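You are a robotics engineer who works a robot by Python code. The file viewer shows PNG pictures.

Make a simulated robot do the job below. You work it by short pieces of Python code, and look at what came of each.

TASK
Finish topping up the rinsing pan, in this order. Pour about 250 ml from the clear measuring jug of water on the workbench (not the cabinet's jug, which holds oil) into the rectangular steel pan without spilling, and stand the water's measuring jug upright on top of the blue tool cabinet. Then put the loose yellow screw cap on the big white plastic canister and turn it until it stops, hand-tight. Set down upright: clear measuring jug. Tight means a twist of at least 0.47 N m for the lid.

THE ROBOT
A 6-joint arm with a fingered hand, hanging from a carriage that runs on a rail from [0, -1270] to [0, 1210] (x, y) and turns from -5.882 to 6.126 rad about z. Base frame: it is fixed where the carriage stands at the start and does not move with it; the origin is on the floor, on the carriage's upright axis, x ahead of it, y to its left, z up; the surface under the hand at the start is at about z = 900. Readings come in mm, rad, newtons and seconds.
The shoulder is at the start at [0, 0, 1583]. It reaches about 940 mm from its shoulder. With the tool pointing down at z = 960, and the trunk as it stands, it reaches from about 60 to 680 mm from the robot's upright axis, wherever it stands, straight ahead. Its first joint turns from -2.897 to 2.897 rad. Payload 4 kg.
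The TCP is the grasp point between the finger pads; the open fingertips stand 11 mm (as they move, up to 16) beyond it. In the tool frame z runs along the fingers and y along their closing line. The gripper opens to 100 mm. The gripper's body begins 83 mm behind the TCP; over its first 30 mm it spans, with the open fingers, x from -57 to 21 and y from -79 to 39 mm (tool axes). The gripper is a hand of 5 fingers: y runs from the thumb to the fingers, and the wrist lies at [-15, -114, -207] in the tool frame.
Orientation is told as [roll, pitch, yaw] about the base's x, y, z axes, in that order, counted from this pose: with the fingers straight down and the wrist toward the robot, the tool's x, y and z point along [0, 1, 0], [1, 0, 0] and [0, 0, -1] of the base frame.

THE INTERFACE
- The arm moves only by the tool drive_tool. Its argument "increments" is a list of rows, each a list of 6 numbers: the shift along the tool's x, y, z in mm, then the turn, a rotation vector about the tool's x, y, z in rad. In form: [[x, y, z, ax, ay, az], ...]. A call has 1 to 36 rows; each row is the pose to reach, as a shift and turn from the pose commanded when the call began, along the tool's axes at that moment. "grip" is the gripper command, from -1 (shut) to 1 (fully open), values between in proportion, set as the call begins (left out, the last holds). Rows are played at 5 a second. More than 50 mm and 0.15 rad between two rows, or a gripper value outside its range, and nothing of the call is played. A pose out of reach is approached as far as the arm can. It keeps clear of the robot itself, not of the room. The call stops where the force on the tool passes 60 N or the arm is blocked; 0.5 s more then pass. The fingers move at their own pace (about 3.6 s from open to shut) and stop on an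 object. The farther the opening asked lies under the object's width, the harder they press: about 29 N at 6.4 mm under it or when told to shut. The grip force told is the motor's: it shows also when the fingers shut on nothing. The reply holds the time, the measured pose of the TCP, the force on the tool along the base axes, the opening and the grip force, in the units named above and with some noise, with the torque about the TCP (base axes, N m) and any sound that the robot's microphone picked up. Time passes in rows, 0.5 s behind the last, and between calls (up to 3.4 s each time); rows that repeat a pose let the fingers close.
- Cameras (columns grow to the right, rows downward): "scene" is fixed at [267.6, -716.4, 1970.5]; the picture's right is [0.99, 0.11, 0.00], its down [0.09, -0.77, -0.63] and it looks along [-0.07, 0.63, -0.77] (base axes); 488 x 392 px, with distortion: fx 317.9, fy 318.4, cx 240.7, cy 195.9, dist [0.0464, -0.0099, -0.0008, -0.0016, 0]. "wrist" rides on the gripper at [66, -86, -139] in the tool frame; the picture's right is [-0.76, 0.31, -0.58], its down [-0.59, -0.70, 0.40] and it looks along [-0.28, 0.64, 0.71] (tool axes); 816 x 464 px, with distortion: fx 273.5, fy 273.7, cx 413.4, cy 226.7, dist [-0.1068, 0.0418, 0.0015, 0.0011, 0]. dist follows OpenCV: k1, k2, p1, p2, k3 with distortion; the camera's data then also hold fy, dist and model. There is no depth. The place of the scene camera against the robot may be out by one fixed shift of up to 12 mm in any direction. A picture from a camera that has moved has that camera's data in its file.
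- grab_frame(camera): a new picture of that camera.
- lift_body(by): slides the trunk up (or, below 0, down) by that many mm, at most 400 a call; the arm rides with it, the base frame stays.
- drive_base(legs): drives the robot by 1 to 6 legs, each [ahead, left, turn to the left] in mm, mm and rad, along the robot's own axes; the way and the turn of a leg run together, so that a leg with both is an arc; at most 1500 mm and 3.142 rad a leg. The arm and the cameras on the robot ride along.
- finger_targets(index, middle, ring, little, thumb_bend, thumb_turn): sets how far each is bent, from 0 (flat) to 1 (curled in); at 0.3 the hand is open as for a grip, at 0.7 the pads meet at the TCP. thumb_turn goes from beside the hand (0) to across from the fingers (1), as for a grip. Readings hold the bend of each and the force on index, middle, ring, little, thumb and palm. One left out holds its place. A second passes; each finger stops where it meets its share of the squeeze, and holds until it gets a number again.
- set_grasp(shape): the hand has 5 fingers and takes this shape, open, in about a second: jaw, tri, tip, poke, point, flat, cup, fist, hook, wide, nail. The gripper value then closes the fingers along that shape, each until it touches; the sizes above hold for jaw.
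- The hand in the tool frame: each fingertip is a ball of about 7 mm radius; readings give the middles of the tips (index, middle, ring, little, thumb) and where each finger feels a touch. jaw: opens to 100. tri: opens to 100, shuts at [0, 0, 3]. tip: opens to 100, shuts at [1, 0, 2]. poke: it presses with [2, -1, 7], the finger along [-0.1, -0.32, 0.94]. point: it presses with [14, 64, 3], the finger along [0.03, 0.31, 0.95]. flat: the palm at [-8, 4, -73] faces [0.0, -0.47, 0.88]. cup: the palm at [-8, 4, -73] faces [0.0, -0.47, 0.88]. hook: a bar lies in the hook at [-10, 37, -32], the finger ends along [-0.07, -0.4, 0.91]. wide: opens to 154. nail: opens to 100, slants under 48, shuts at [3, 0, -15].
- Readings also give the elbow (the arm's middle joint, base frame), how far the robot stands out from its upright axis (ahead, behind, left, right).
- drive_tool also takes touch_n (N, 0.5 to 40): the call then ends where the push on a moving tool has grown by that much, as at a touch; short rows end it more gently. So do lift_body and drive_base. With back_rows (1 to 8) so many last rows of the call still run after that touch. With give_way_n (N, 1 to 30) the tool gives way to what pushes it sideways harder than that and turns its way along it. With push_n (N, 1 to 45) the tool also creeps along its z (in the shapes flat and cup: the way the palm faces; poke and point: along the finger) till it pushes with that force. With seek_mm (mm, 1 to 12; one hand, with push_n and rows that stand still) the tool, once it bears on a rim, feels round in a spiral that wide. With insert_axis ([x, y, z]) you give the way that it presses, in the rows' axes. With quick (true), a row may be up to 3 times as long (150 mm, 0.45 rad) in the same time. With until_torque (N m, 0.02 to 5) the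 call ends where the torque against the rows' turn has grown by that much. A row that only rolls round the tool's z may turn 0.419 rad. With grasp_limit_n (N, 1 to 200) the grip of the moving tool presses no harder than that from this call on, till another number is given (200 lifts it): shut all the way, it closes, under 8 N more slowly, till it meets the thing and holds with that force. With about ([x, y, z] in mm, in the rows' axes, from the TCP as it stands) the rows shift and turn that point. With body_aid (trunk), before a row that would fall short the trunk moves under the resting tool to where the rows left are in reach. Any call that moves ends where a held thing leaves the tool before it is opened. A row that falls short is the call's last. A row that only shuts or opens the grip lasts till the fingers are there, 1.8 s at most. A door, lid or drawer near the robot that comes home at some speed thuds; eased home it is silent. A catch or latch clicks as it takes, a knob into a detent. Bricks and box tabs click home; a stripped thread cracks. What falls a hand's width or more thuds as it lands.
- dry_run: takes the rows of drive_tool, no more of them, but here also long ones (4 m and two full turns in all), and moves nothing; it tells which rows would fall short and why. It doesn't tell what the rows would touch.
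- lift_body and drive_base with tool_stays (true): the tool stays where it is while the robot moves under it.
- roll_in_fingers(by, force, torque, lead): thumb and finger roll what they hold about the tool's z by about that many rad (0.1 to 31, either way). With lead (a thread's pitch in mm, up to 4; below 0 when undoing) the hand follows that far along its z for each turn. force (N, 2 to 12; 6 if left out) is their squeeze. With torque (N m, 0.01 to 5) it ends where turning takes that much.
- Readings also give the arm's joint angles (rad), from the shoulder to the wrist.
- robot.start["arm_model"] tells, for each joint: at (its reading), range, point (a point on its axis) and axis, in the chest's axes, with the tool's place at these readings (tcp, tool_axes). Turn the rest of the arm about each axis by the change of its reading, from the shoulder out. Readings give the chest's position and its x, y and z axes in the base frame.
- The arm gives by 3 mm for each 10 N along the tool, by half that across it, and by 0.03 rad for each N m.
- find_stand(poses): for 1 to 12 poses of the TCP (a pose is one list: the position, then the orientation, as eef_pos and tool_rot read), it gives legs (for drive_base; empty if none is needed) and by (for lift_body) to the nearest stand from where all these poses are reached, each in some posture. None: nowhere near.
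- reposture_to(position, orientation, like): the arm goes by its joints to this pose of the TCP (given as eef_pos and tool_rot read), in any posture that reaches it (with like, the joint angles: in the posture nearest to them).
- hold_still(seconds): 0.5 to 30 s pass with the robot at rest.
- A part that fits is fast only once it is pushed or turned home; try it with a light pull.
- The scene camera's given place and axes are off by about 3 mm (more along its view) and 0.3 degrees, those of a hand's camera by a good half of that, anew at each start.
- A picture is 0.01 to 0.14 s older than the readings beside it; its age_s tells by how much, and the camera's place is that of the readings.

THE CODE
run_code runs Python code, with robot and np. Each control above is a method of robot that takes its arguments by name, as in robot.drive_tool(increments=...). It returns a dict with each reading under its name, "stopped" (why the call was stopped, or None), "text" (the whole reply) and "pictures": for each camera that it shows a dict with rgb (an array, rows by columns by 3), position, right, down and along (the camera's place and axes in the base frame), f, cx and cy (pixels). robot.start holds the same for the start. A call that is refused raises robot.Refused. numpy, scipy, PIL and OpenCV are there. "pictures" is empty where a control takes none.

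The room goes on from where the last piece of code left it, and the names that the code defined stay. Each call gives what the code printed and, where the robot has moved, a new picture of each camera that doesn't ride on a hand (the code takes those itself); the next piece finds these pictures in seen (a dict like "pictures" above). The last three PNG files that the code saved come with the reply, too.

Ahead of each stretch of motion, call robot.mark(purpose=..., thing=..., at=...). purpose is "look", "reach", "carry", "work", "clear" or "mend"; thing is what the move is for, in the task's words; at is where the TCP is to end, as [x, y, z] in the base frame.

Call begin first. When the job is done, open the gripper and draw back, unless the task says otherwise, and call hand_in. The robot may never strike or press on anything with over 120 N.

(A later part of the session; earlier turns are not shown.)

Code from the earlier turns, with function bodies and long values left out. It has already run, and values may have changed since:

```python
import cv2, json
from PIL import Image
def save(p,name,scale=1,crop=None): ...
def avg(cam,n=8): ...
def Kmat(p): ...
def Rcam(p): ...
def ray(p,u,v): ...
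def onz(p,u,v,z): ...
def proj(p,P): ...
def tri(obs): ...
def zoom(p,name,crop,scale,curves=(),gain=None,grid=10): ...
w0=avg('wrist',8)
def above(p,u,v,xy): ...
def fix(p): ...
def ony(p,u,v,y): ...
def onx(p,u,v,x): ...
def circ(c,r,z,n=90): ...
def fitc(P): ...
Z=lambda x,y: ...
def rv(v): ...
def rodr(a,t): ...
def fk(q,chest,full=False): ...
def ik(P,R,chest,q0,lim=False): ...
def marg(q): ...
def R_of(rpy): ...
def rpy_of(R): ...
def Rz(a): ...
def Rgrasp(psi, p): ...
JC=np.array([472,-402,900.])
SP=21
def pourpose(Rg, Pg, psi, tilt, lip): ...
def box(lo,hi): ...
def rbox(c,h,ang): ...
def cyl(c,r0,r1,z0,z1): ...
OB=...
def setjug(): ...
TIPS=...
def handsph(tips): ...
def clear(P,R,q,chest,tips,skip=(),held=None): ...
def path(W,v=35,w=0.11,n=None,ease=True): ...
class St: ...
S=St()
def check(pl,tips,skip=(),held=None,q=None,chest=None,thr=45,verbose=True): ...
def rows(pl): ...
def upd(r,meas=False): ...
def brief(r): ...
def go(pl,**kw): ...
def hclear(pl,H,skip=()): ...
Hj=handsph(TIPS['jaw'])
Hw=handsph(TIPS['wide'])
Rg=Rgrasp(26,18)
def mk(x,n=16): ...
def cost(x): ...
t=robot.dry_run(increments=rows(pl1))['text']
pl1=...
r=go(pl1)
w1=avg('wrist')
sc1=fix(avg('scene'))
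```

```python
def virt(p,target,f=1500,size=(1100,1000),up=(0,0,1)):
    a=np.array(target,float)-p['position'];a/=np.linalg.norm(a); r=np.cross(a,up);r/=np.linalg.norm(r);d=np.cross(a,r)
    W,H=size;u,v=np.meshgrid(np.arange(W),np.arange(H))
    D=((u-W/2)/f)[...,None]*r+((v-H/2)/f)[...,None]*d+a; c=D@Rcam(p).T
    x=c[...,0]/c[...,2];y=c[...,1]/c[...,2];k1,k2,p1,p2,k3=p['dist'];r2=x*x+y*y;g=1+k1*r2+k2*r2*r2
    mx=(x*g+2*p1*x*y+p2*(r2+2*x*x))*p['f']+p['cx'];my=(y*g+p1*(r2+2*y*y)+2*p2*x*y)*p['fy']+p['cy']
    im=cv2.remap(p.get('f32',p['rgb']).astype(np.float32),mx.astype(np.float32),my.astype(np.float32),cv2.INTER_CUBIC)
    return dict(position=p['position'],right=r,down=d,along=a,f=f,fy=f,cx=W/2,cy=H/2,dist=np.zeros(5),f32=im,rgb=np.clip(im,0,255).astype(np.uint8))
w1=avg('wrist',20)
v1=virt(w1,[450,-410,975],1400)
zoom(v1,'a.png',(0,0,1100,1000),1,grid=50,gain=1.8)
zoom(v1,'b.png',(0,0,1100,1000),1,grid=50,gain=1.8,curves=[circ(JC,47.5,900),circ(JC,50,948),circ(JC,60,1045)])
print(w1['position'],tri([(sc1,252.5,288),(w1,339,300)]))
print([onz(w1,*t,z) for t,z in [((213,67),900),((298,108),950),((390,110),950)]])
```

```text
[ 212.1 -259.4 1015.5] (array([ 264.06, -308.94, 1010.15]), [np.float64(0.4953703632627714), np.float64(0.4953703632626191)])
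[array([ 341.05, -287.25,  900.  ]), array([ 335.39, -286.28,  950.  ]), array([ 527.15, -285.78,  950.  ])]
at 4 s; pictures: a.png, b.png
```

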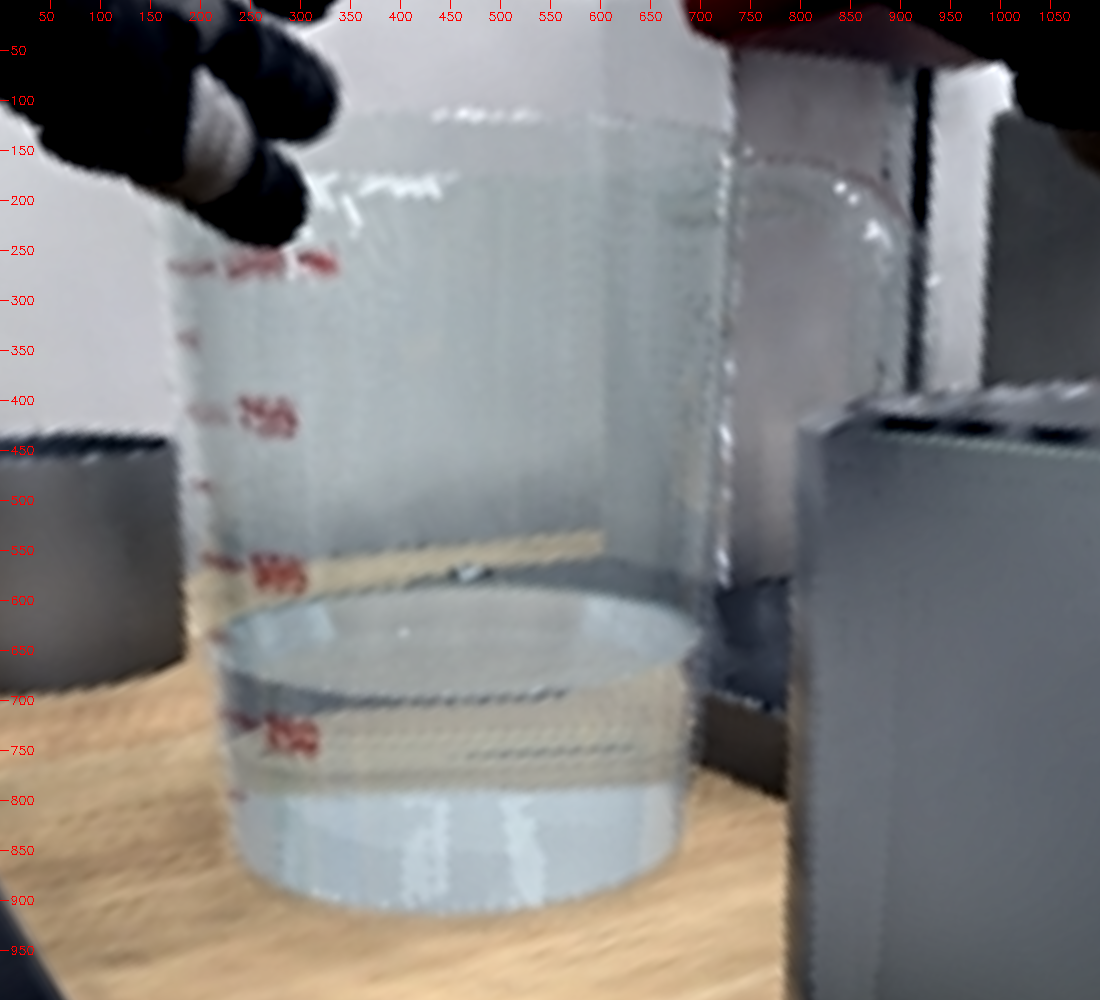

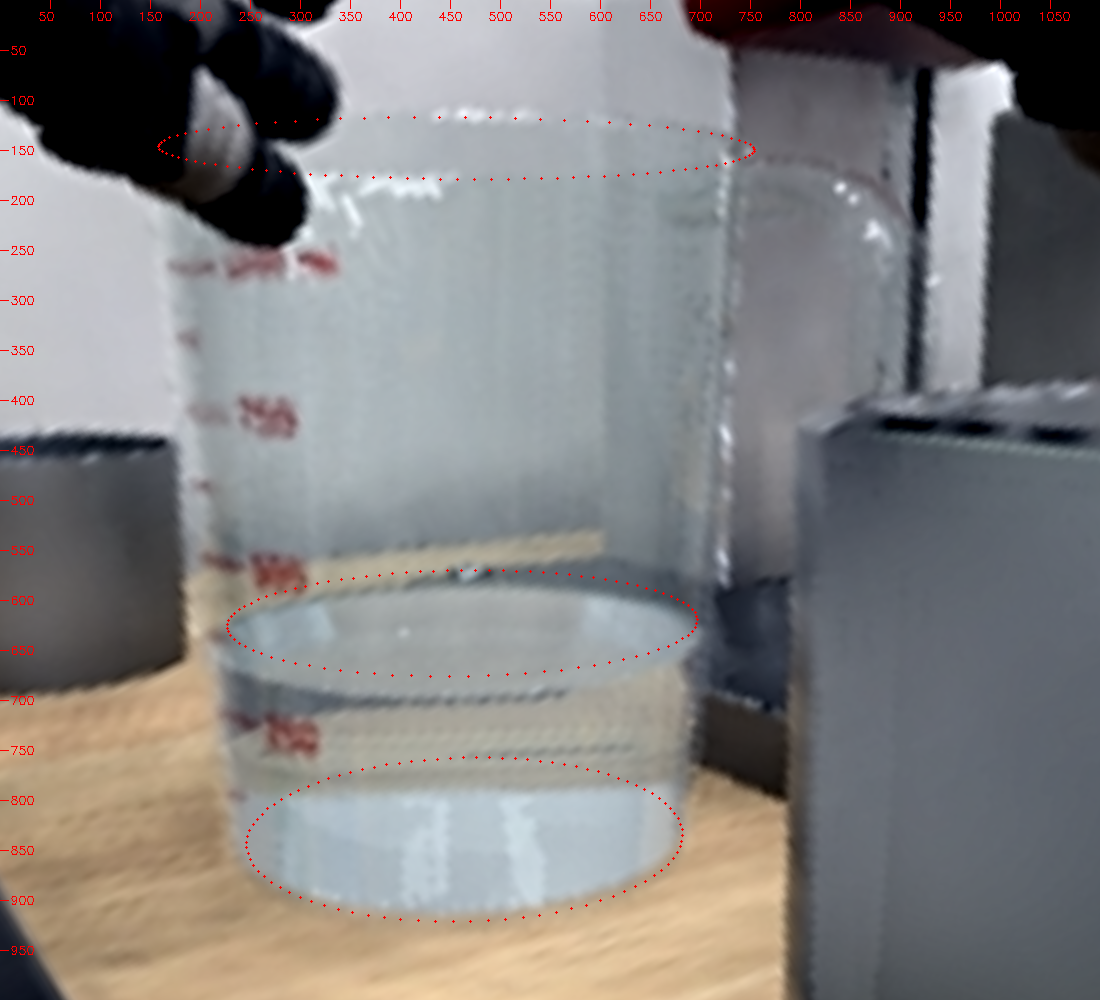

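```python
OB['pan']=rbox([174,-393,955],[102,82,55],5)
JC=np.array([473,-401,900.]); setjug(); OB['jug']=cyl(JC,50,58.5,900,1046)
check([(S.P,S.R)],TIPS['wide'])
r=robot.set_grasp(shape='wide'); upd(r); print(r['text'])
sc2=fix(avg('scene',12)); w2=avg('wrist')
tp=np.array(r['fingertips']); TIPS['wide']=tp
H=handsph(tp)
zoom(sc2,'a.png',(210,230,360,370),8,grid=10,curves=[H[:,:3]@S.R.T+S.P]); zoom(w2,'b.png',(0,0,816,464),2,grid=50,curves=[(H[:,:3]@S.R.T+S.P)[6:]])
```

```text
rows 1 joint margin 0.82 max dq 0.01 q end [ 1.12 -0.14  1.51 -0.65 -0.09 -1.5 ] {'ghead': (28, 'h36', 0), 'pan': (22, 'h43', 0), 'jug': (34, 'h26', 0)}
t: 4.6
eef_pos: [355.9, -358.2, 1035.3]
tool_rot: [-1.255, 0.002, 0.451]
force: [0.6, 0.4, -0.2]
torque: [0.05, 0.0, -0.03]
width: 151.2
gripper_force: 0.0
shape: wide
bend: [0.1, 0.16, 0.13, 0.0, 0.0, 1.0]
finger forces: [0.1, 0.0, 0.1, 0.0, 0.1, 0.0]
fingertips: [[6.3, 82.6, -19.9], [-11.1, 79.9, -13.1], [-28.5, 80.8, -16.1], [-47.4, 74.0, -40.6], [-1.6, -84.7, -12.9]]
joint angles: [1.11, -0.136, 0.0, 1.513, -0.642, -0.098, -1.496]
elbow: [-4.5, 11.6, 1209.6]
trunk travel left (down, up): [-536.0, 64.0]
robot x, y, heading: [-0.8, 4.3, -0.006]
stands out: [436.0, 95.0, 95.0, 397.0]
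chest position: [0.6, -0.4, 1584.2]
chest axes: [[1.0, 0.0, 0.0], [0.0, 1.0, 0.0], [0.0, 0.0, 1.0]]
at 5 s; pictures: scene, a.png, b.png
```

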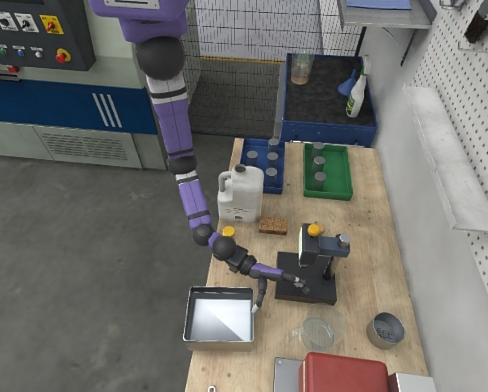

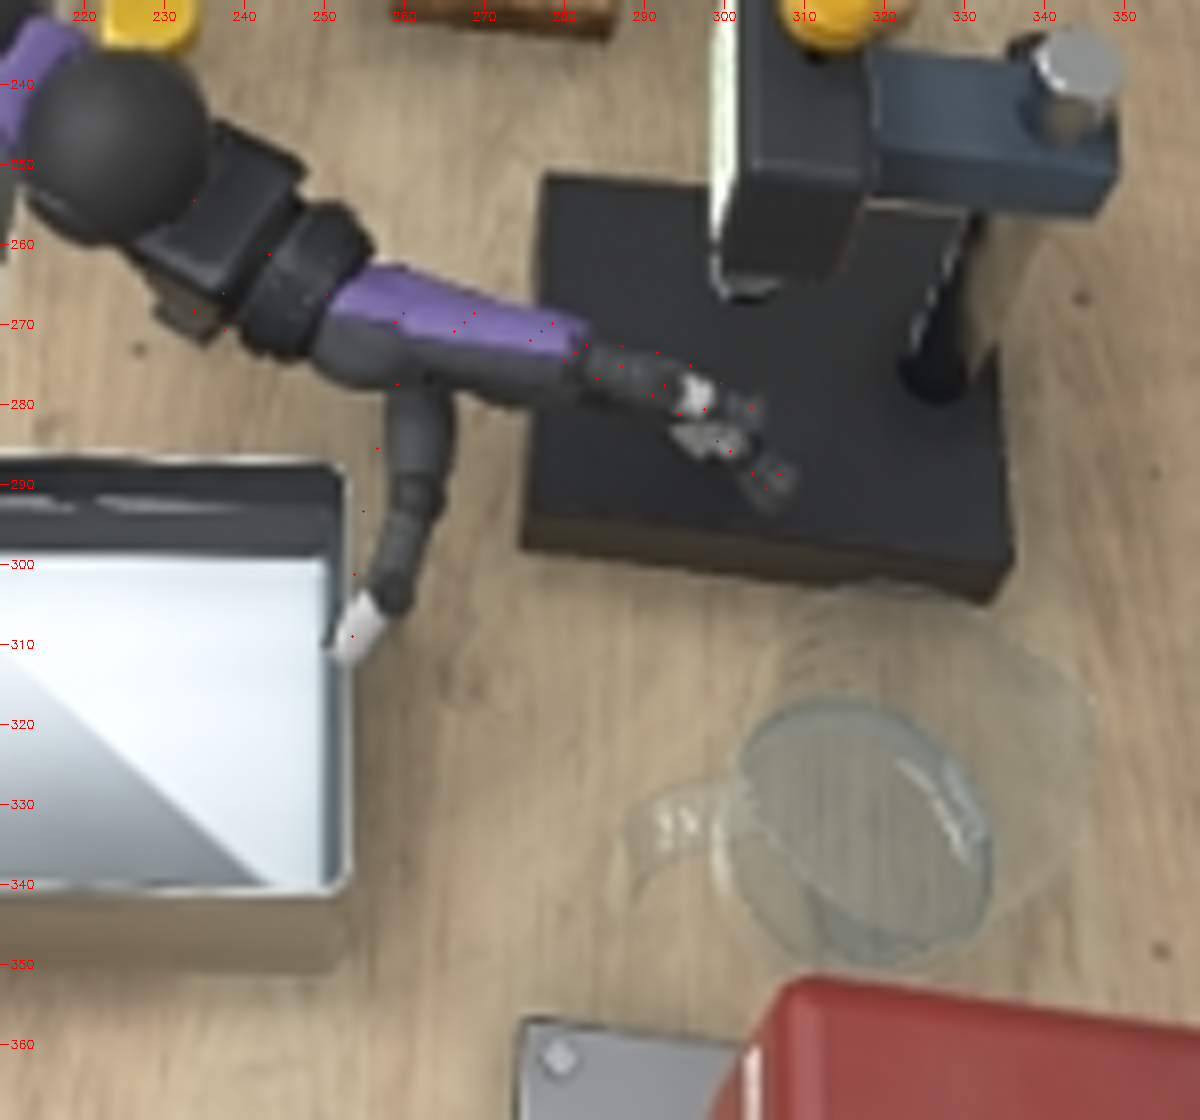

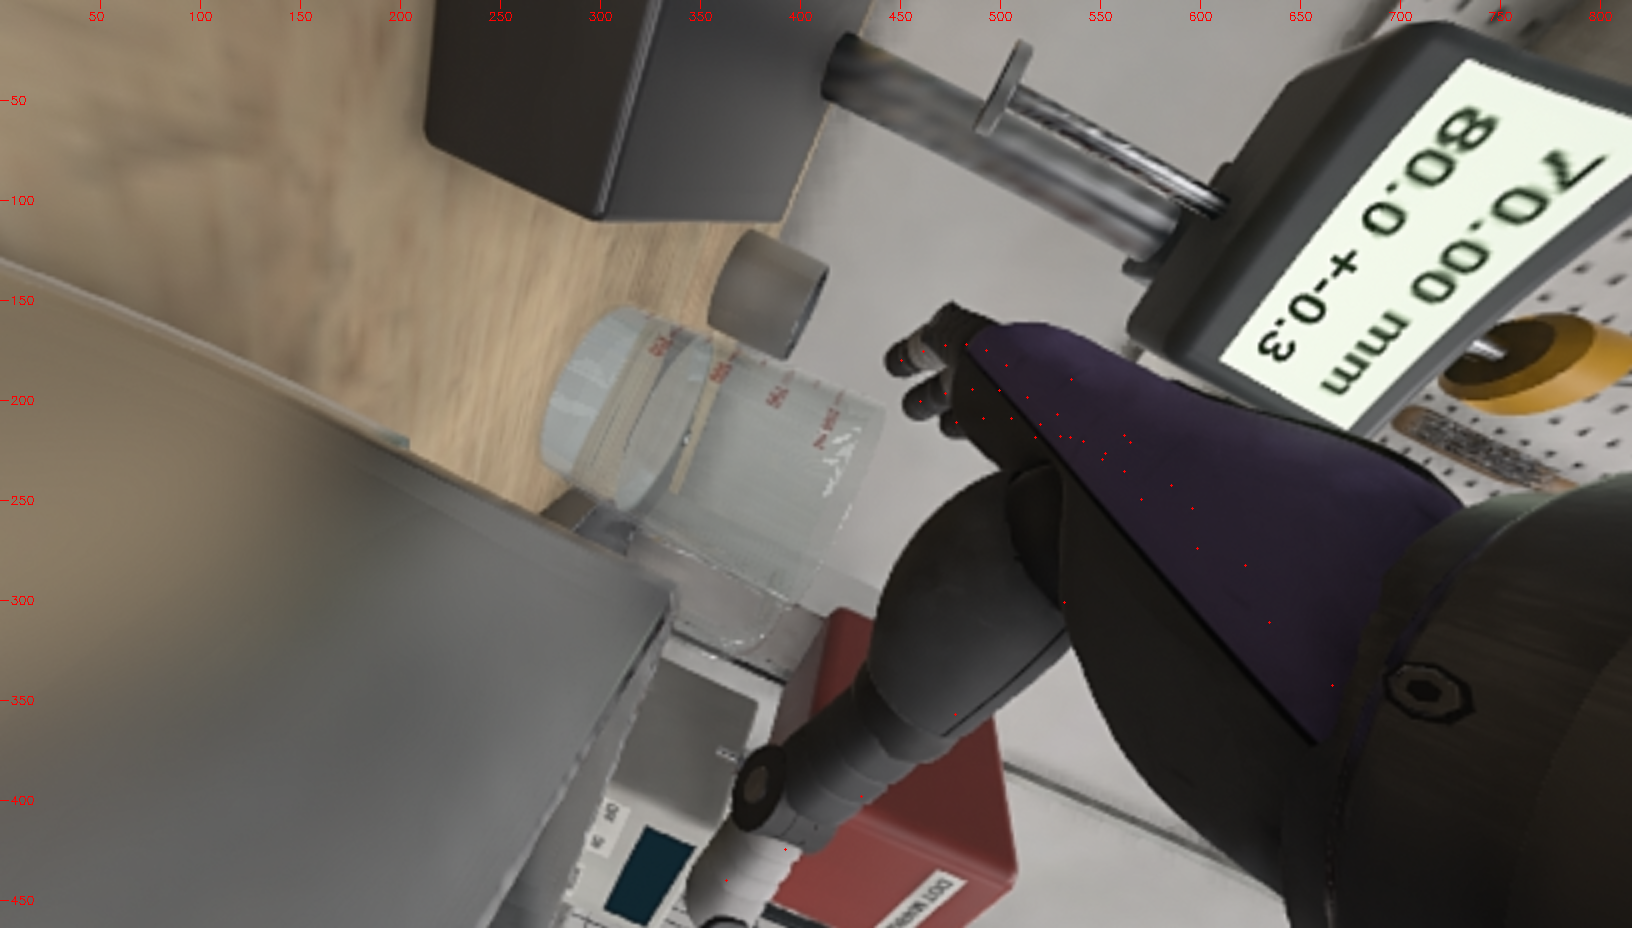

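```python
def toolview(p,P,R,x=0,s=4,circs=()):
    y,z=np.meshgrid(np.arange(-130,130,1/s),np.arange(-160,80,1/s))
    X=np.stack([np.full_like(y,x),y,z],-1).reshape(-1,3)@R.T+P
    uv=proj(p,X).reshape(*y.shape,2).astype(np.float32)
    im=np.clip(cv2.remap(p['f32'].astype(np.float32),uv[...,0],uv[...,1],cv2.INTER_CUBIC)*1.6,0,255).astype(np.uint8).copy()
    for a in range(-120,130,20): cv2.line(im,((a+130)*s,0),((a+130)*s,2000),(90,160,90),1); cv2.putText(im,str(a),((a+130)*s,12),0,.4,(255,0,0))
    for a in range(-160,80,20): cv2.line(im,(0,(a+160)*s),(2000,(a+160)*s),(90,160,90),1); cv2.putText(im,str(a),(0,(a+160)*s),0,.4,(255,0,0))
    for cy,cz,r in circs: cv2.circle(im,(int((cy+130)*s),int((cz+160)*s)),int(r*s),(255,0,0),1)
    return im
Image.fromarray(toolview(sc1,S.P,S.R,0,4,[(0,5,54.5),(-58,3,7),(56,0,7)])).save('a.png')
Image.fromarray(toolview(sc2,S.P,S.R,0,4,[(0,5,54.5),(-84.7,-13,7),(82.6,-20,7)])).save('b.png')
v2=virt(w2,[450,-410,975],1400); zoom(v2,'c.png',(0,0,1100,1000),1,grid=50,gain=1.8)
```

```text
at 5 s; pictures: a.png, b.png, c.png
```

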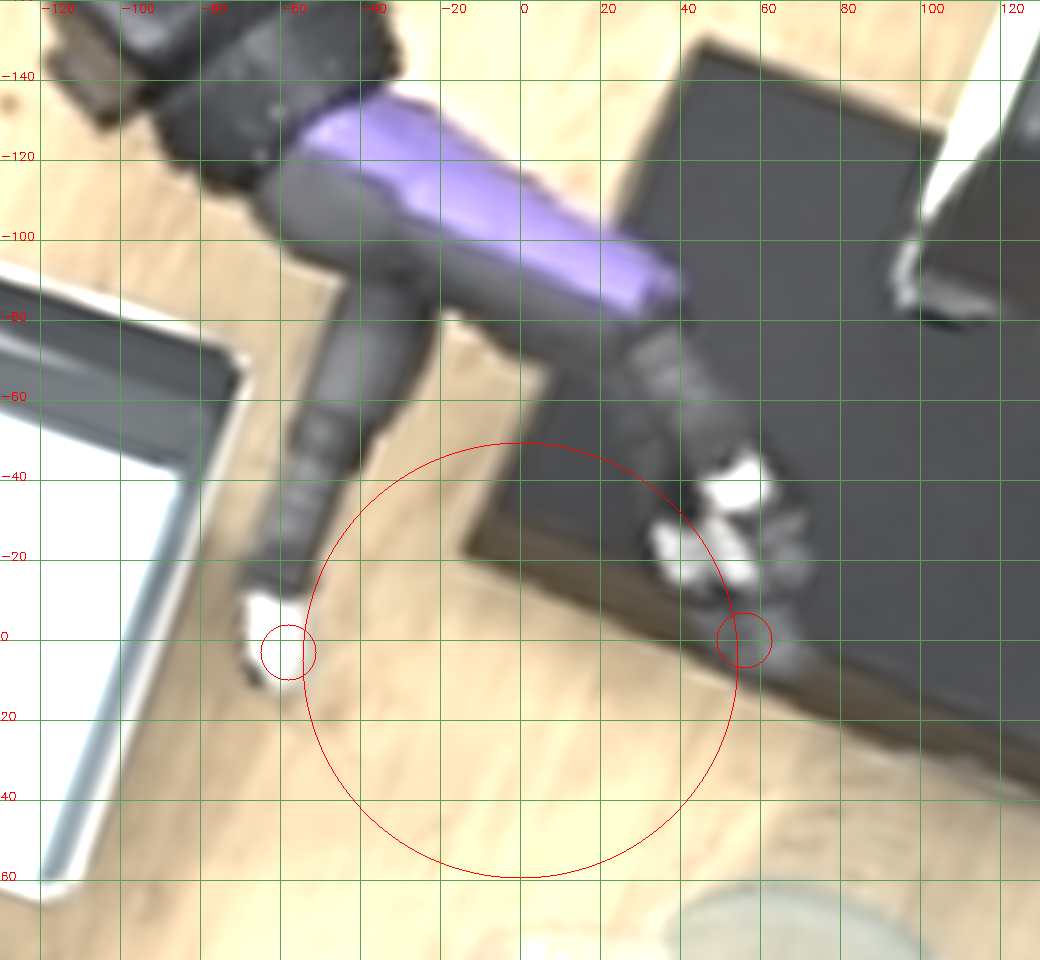

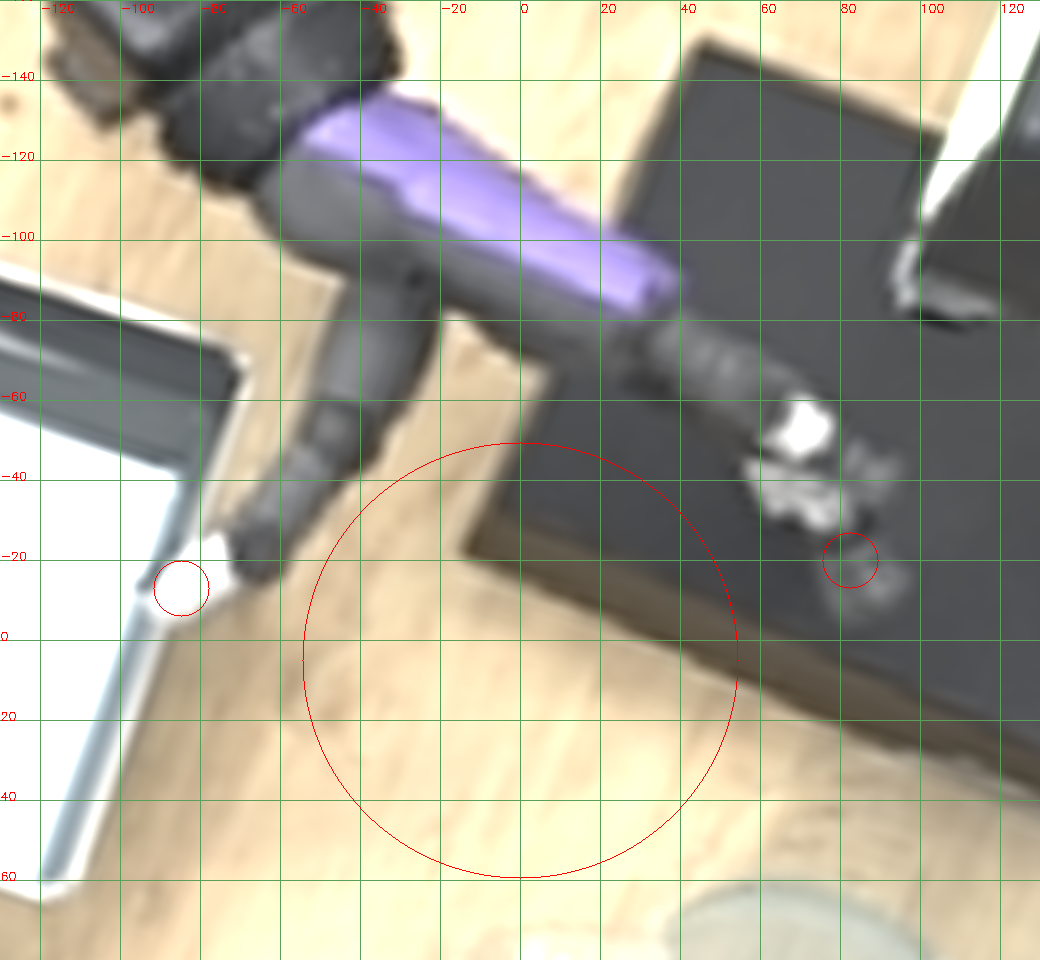

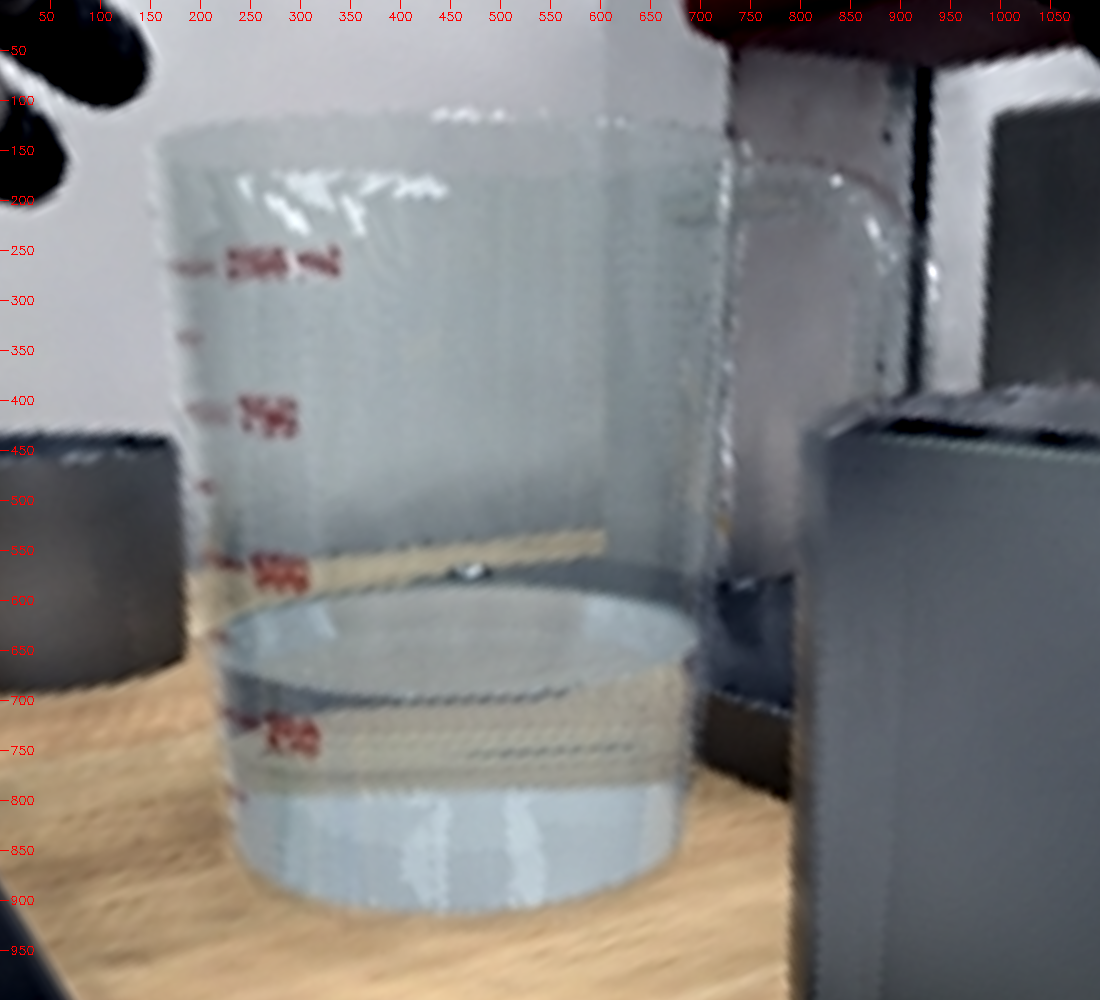

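```python
def handsph(tips):
    S_=[(-15,-93,-179,33),(-15,-72,-151,34),(-15,-58,-132,32),(66,-86,-139,15),(68,-95,-150,16),(42,-85,-150,15)]
    for x in (-40,-18,4):
        for y,z in ((-35,-112),(-10,-99),(17,-84)): S_.append((x,y,z,18))
    for t,x in zip(tips[:4],(9,-10,-29,-47)):
        b=np.array([x,22,-76.]); d=t-b; n=np.array([0,d[2],-d[1]]);n/=np.linalg.norm(n)
        for s in (0,.2,.4,.6,.8,1): S_.append((*(b+d*s+n*np.interp(t[1],[7,57,85],[60,22,8])*s*(1-s)),9-2*s))
    b=np.array([2,-31,-88.]);d=tips[4]-b
    for s,r in ((0,16),(.25,15),(.5,11),(.75,10),(1,8)): S_.append((*(b+d*s+np.array([0,np.interp(tips[4][1],[-85,-58,-8],[35,-10,-50])*s*(1-s),0])),r))
    return np.array(S_,float)
Rg=Rgrasp(25,12)
def rel(y,z,h,R=None):
    R=Rg if R is None else R
    P=JC-R@np.array([0,y,z]); P[2]=h; return P
Pg=rel(8,7,995)
pl2=path([(S.P,S.R),(rel(38,56,1008),Rgrasp(25.5,14)),(rel(14,26,997),Rg),(Pg,Rg)],v=16)
print(Pg,hclear(pl2,handsph(TIPS['wide'])))
check(pl2,TIPS['wide']); check(pl2[:-3],TIPS['wide']); print(robot.dry_run(increments=rows(pl2))['text'])
```

```text
[ 462.86 -398.18  995.  ] [20.88 18.19 21.   14.97 12.26 11.3  10.75  7.06  2.08  0.27]
rows 10 joint margin 0.83 max dq 0.09 q end [ 0.84  0.19  0.93 -0.37  0.25 -1.6 ] {'bench': (44, 'h4', 9), 'gbase': (7, 'h3', 9), 'ghead': (24, 'h8', 3), 'gfoot': (44, 'h14', 4), 'pan': (18, 'h43', 1), 'jug': (0, 'h29', 9), 'hbar': (17, 'h32', 9), 'htop': (4, 'h32', 9), 'spout': (7, 'h32', 9)}
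rows 7 joint margin 0.83 max dq 0.09 q end [ 0.85  0.09  1.08 -0.38  0.2  -1.59] {'gbase': (27, 'h3', 6), 'ghead': (24, 'h8', 3), 'gfoot': (44, 'h14', 4), 'pan': (18, 'h43', 1), 'jug': (11, 'h31', 6), 'hbar': (43, 'h32', 6), 'htop': (29, 'h32', 6), 'spout': (32, 'h32', 6)}
every row is in reach
fingertips at the last pose, as now bent (base frame): [[529.0, -345.0, 993.0], [531.0, -355.0, 1008.0], [532.0, -355.0, 1025.0], [518.0, -339.0, 1049.0], [381.0, -423.0, 998.0]]
at 5 s; pictures: scene
```

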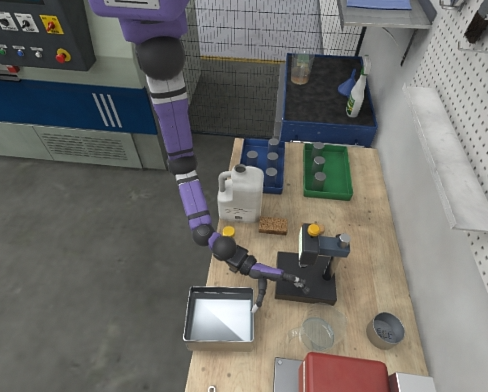

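```python
print(tri([(sc2,288.3,334),(v2,893,260)]), tri([(sc2,294,332.5),(v2,860,200)]))
def hpts(sp,rr=100):
    L=[]
    for w in (-10,10):
        for r_,z in [(58,139),(68,139),(78,139),(88,136),(96,130),(rr,120),(rr,100),(rr-1,80),(rr-2,60),(rr-3,40)]: L.append(JC+Rz(sp)@np.array([-r_,w,z]))
    return np.array(L)
cs=[hpts(21),circ(JC,58.5,1046),circ(JC,50,900),circ(JC,51,945),[JC+Rz(21)@np.array([68,0,146])]]
zoom(sc2,'a.png',(275,290,365,365),12,gain=2.2,curves=cs); zoom(v2,'b.png',(0,0,1100,1000),1,grid=50,gain=1.8,curves=cs); zoom(w0,'c.png',(400,140,640,460),3,gain=1.6,grid=20,curves=cs)
OB['hbar']=rbox(JC+Rz(SP)@np.array([-97,0,80]),[5,10,55],SP); OB['htop']=rbox(JC+Rz(SP)@np.array([-78,0,134]),[22,11,7],SP)
tp=TIPS['wide'].copy(); tp[4]=[0,-62,1]
check(pl2,tp); print(hclear(pl2,handsph(tp)[-5:]))
```

```text
(array([ 378.9 , -434.36, 1021.34]), [np.float64(1.9543143481171983), np.float64(1.9543143481172287)]) (array([ 391.22, -434.32, 1032.64]), [np.float64(1.2168906078075385), np.float64(1.2168906078077306)])
rows 10 joint margin 0.83 max dq 0.09 q end [ 0.84  0.19  0.93 -0.37  0.25 -1.6 ] {'bench': (44, 'h4', 9), 'gbase': (7, 'h3', 9), 'ghead': (24, 'h8', 3), 'gfoot': (44, 'h14', 4), 'pan': (19, 'wr', 9), 'jug': (0, 'h29', 9), 'hbar': (10, 'h43', 7), 'htop': (21, 'h42', 9), 'spout': (7, 'h32', 9)}
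[27.46 32.53 41.52 41.56 30.37 20.59 10.92  9.72  5.04  2.96]
at 5 s; pictures: a.png, b.png, c.png
```

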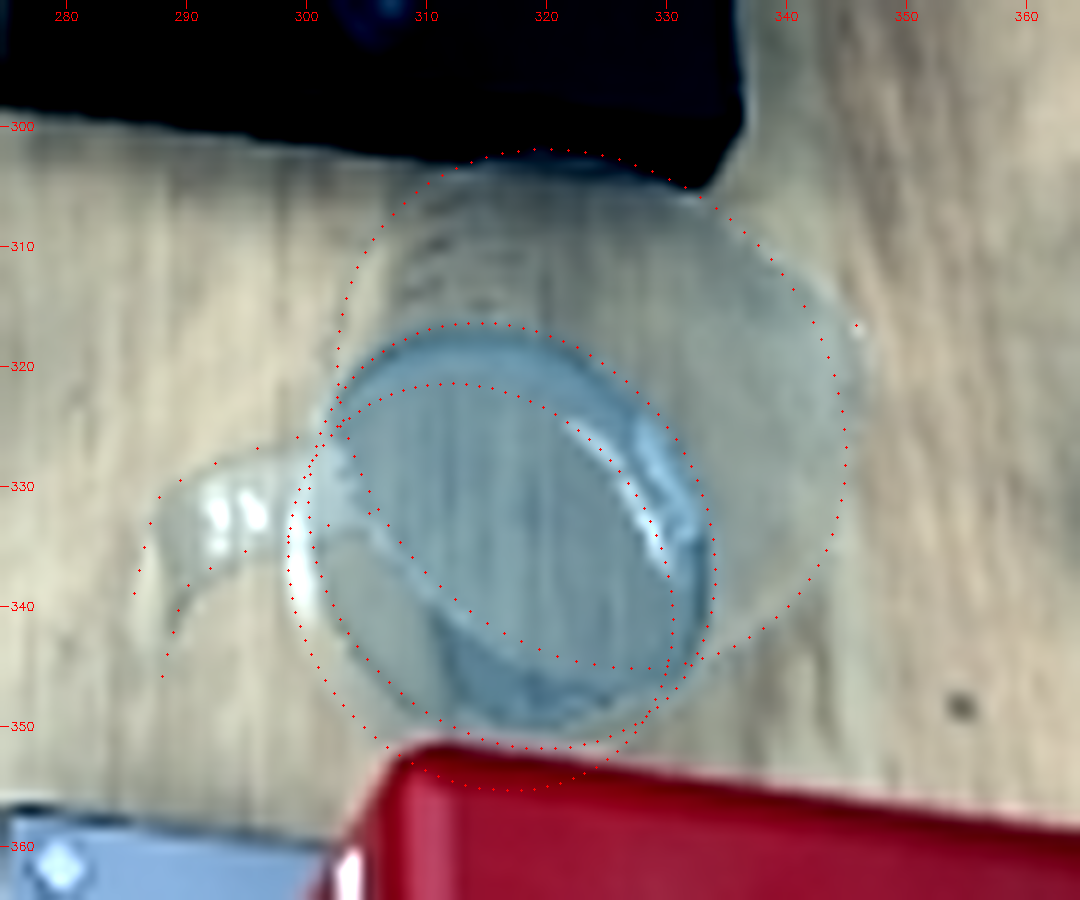

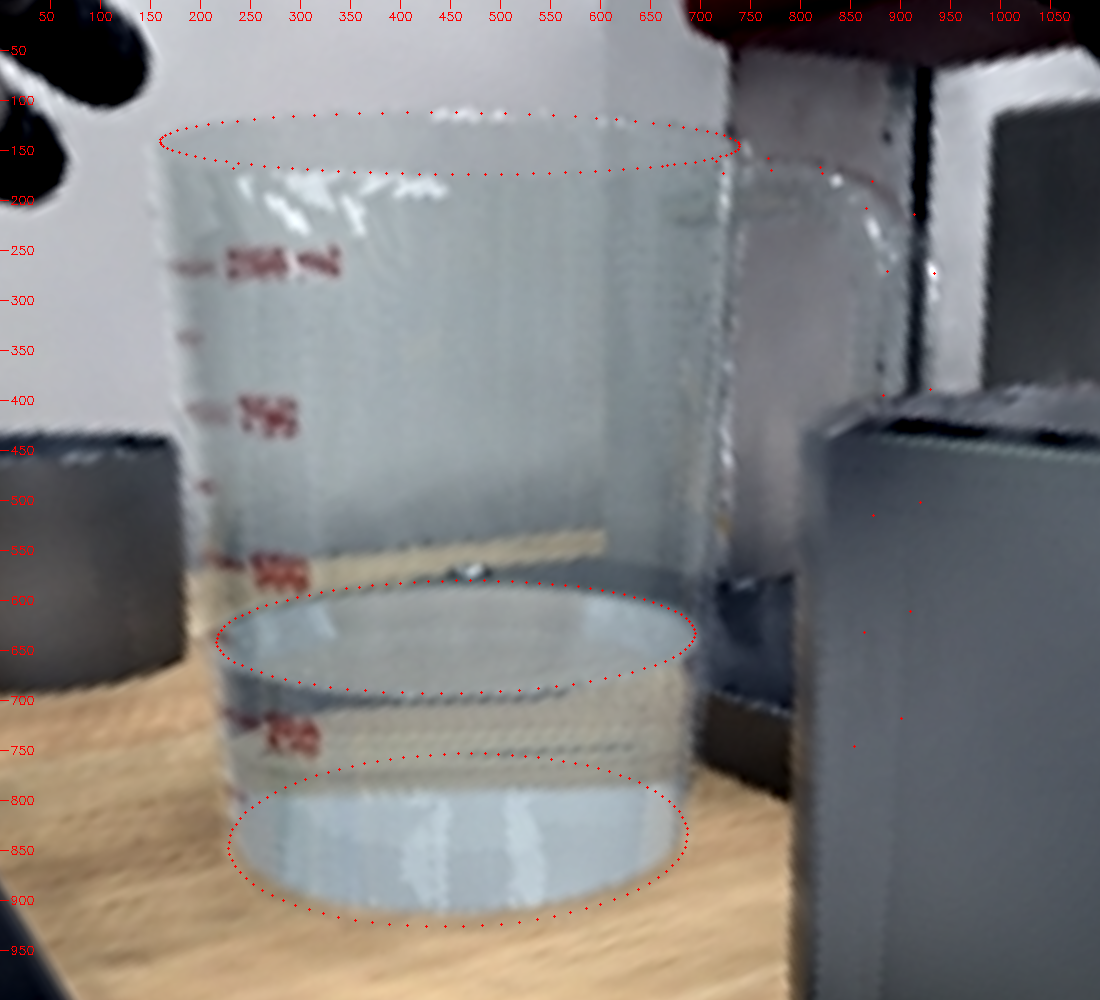

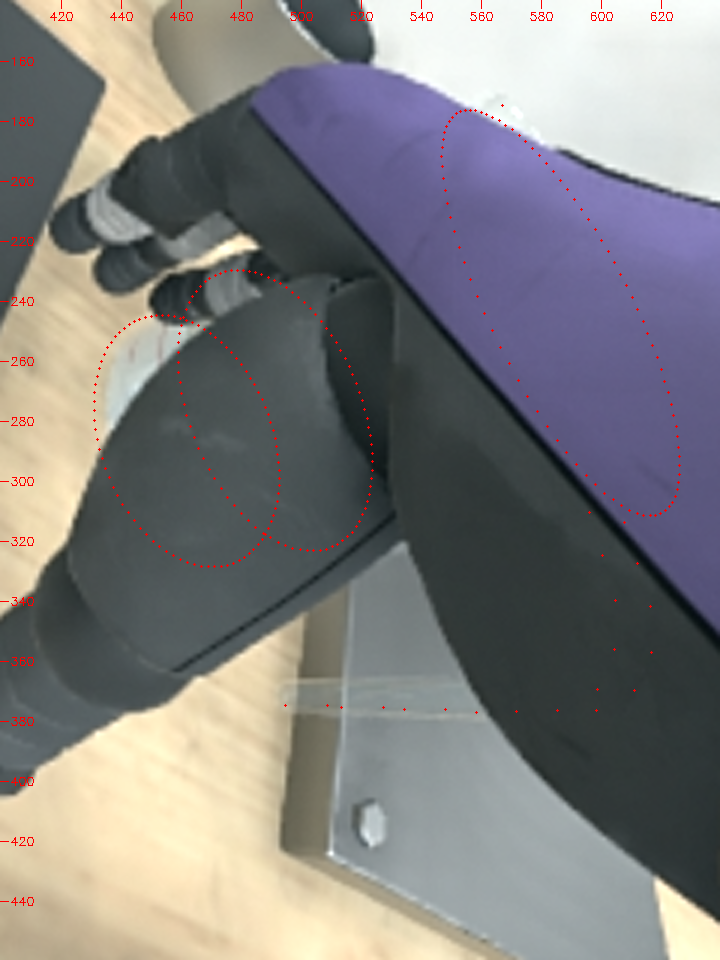

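```python
r=robot.finger_targets(thumb_bend=0.26); upd(r); tp=np.array(r['fingertips']); print(tp)
check(pl2,tp)
if -68<tp[4][1]<-58:
    r=go(pl2); print(r['text'])
    sc3=fix(avg('scene',10)); w3=avg('wrist')
    zoom(sc3,'a.png',(230,240,370,370),8,curves=cs[1:]); zoom(w3,'b.png',(0,0,816,464),2,grid=50,curves=cs)
```

```text
[[  5.9  82.1 -20.6]
 [-10.7  83.7 -16. ]
 [-27.9  83.7 -19.3]
 [-46.8  76.1 -41.4]
 [-16.8 -61.9   0.4]]
rows 10 joint margin 0.83 max dq 0.09 q end [ 0.84  0.19  0.93 -0.37  0.25 -1.6 ] {'bench': (44, 'h4', 9), 'gbase': (7, 'h3', 9), 'ghead': (24, 'h8', 3), 'gfoot': (44, 'h14', 4), 'pan': (19, 'wr', 9), 'jug': (1, 'h42', 9), 'hbar': (9, 'h43', 6), 'htop': (6, 'h43', 7), 'spout': (11, 'h32', 9)}
t: 8.4
eef_pos: [462.1, -398.0, 995.6]
tool_rot: [-1.362, -0.003, 0.432]
force: [-2.0, -0.2, -0.1]
torque: [0.03, -0.03, -0.03]
width: 133.5
gripper_force: 1.2
shape: fingers
bend: [0.11, 0.13, 0.1, 0.0, 0.19, 1.0]
finger forces: [0.1, 0.1, 0.0, 0.1, 1.5, 0.1]
fingertips: [[5.9, 82.1, -20.6], [-10.7, 83.7, -16.0], [-27.9, 83.7, -19.3], [-46.8, 76.1, -41.4], [-17.1, -62.7, 0.4]]
touch: [-, -, -, -, [-12.2, -42.6, -22.8]]
joint angles: [0.841, 0.188, 0.0, 0.935, -0.368, 0.255, -1.6]
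elbow: [70.6, -81.3, 1223.9]
joints allow a turn about the tool's z of: [0.524, -1.571]
trunk travel left (down, up): [-536.0, 64.0]
robot x, y, heading: [-0.8, 4.3, -0.006]
stands out: [543.0, 100.0, 100.0, 436.0]
chest position: [0.5, -0.4, 1584.2]
chest axes: [[1.0, -0.0001, -0.0002], [0.0001, 1.0, 0.0], [0.0002, 0.0, 1.0]]
at 8 s; pictures: scene, a.png, b.png
```

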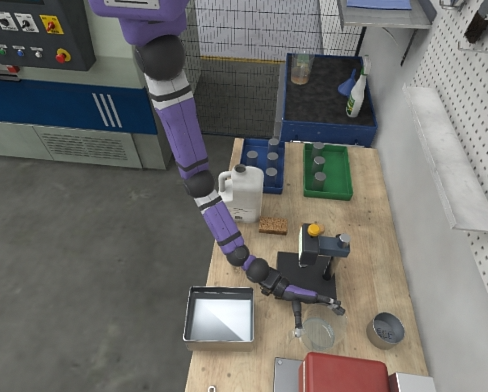

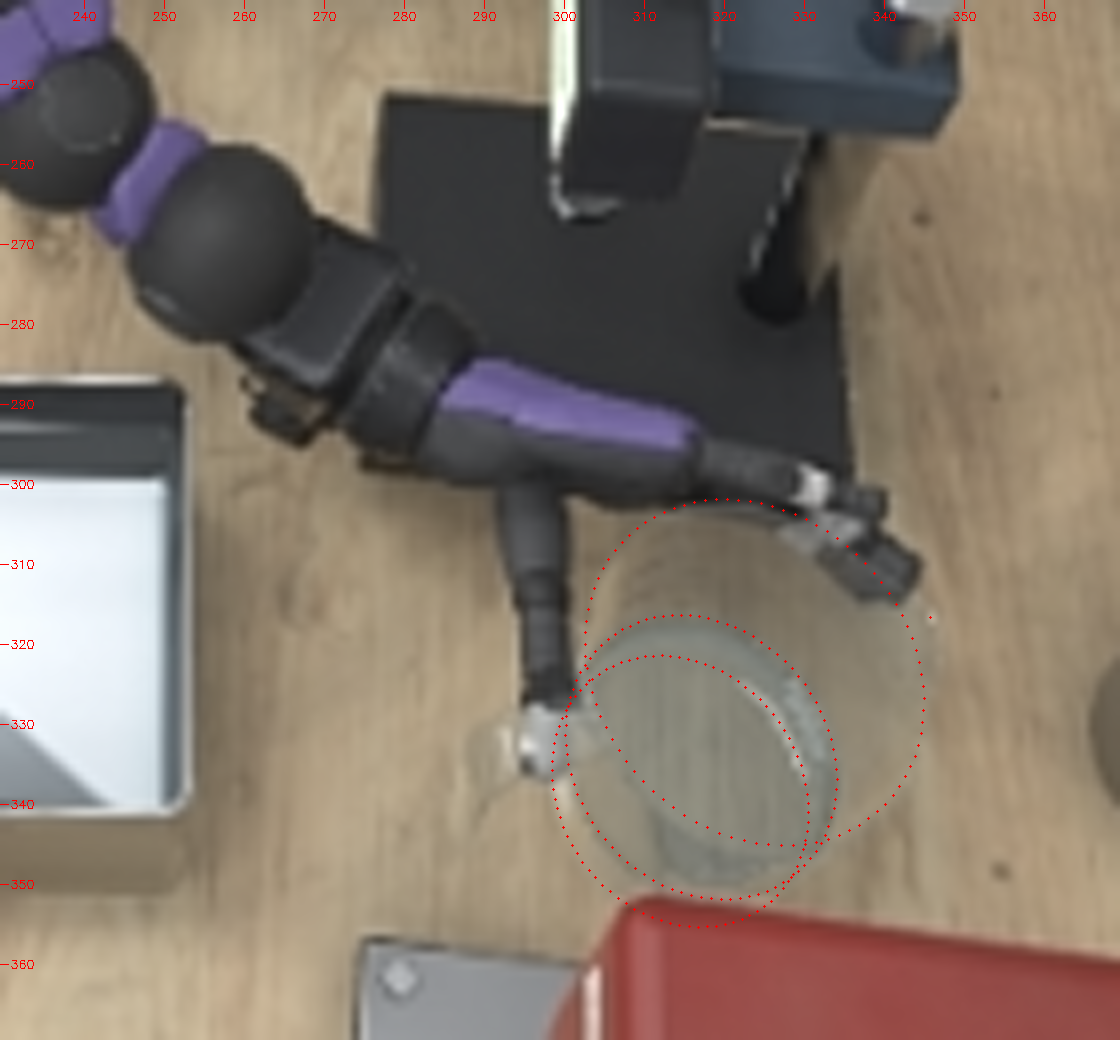

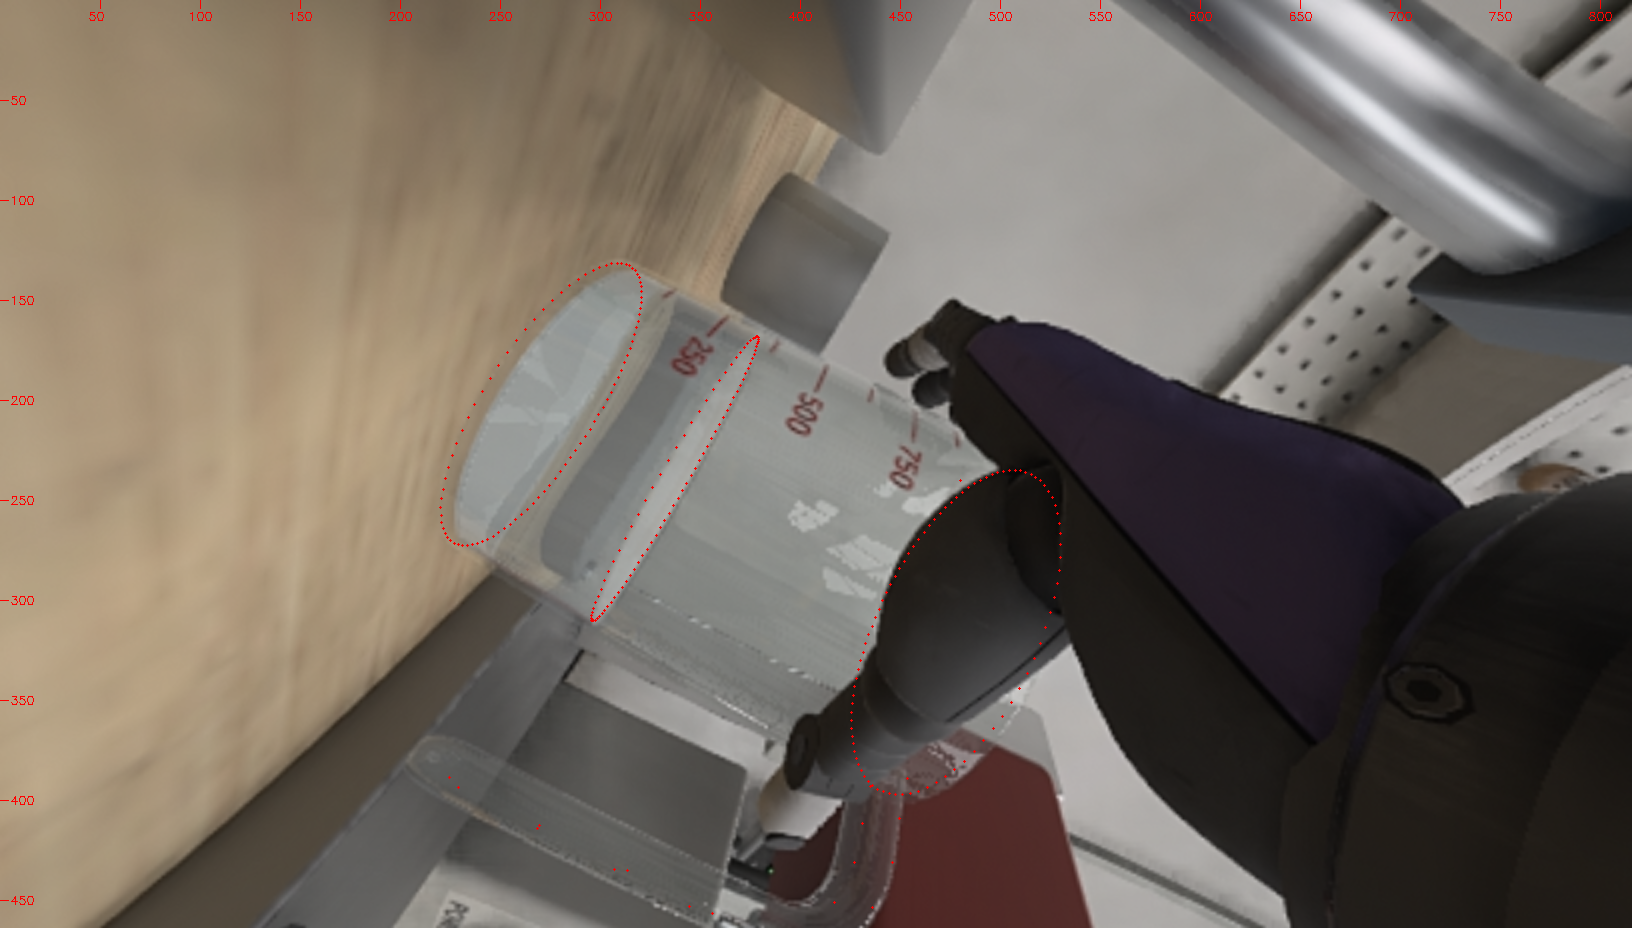

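```python
r=robot.finger_targets(index=.6,middle=.6,ring=.6,thumb_bend=.6); upd(r); print(r['text'])
sc4=fix(avg('scene',10)); w4=avg('wrist')
zoom(sc4,'a.png',(230,240,370,370),8,curves=cs[1:]); zoom(w4,'b.png',(0,0,816,464),2,grid=50,curves=cs)
v3=virt(w3,[473,-385,945],1800); zoom(v3,'c.png',(0,0,1100,1000),1,grid=50,gain=1.8)
```

```text
t: 9.7
eef_pos: [463.9, -397.2, 996.2]
tool_rot: [-1.362, -0.002, 0.434]
force: [2.7, 1.3, 1.3]
mean force: [0.63, 0.15, 0.08]
torque: [0.01, 0.08, 0.01]
width: 114.3
gripper_force: 11.6
shape: fingers
bend: [0.31, 0.3, 0.3, 0.0, 0.14, 1.0]
finger forces: [0.8, 5.2, 6.2, 0.0, 11.2, 0.0]
fingertips: [[8.3, 57.2, -0.7], [-12.4, 57.2, -0.1], [-33.5, 59.2, -3.7], [-46.8, 76.1, -41.4], [-17.0, -71.4, -2.6]]
touch: [[7.4, 51.1, 0.6], [-11.6, 54.1, 2.1], [-33.2, 54.9, -3.5], -, [-10.9, -53.1, -23.3]]
joint angles: [0.84, 0.188, 0.0, 0.939, -0.367, 0.25, -1.599]
elbow: [70.6, -81.3, 1223.9]
trunk travel left (down, up): [-536.0, 64.0]
robot x, y, heading: [-0.8, 4.3, -0.006]
stands out: [528.0, 100.0, 100.0, 436.0]
chest position: [0.8, -0.4, 1584.3]
chest axes: [[1.0, 0.0001, 0.0003], [-0.0001, 1.0, 0.0], [-0.0003, 0.0, 1.0]]
at 10 s; pictures: scene, a.png, b.png, c.png
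```

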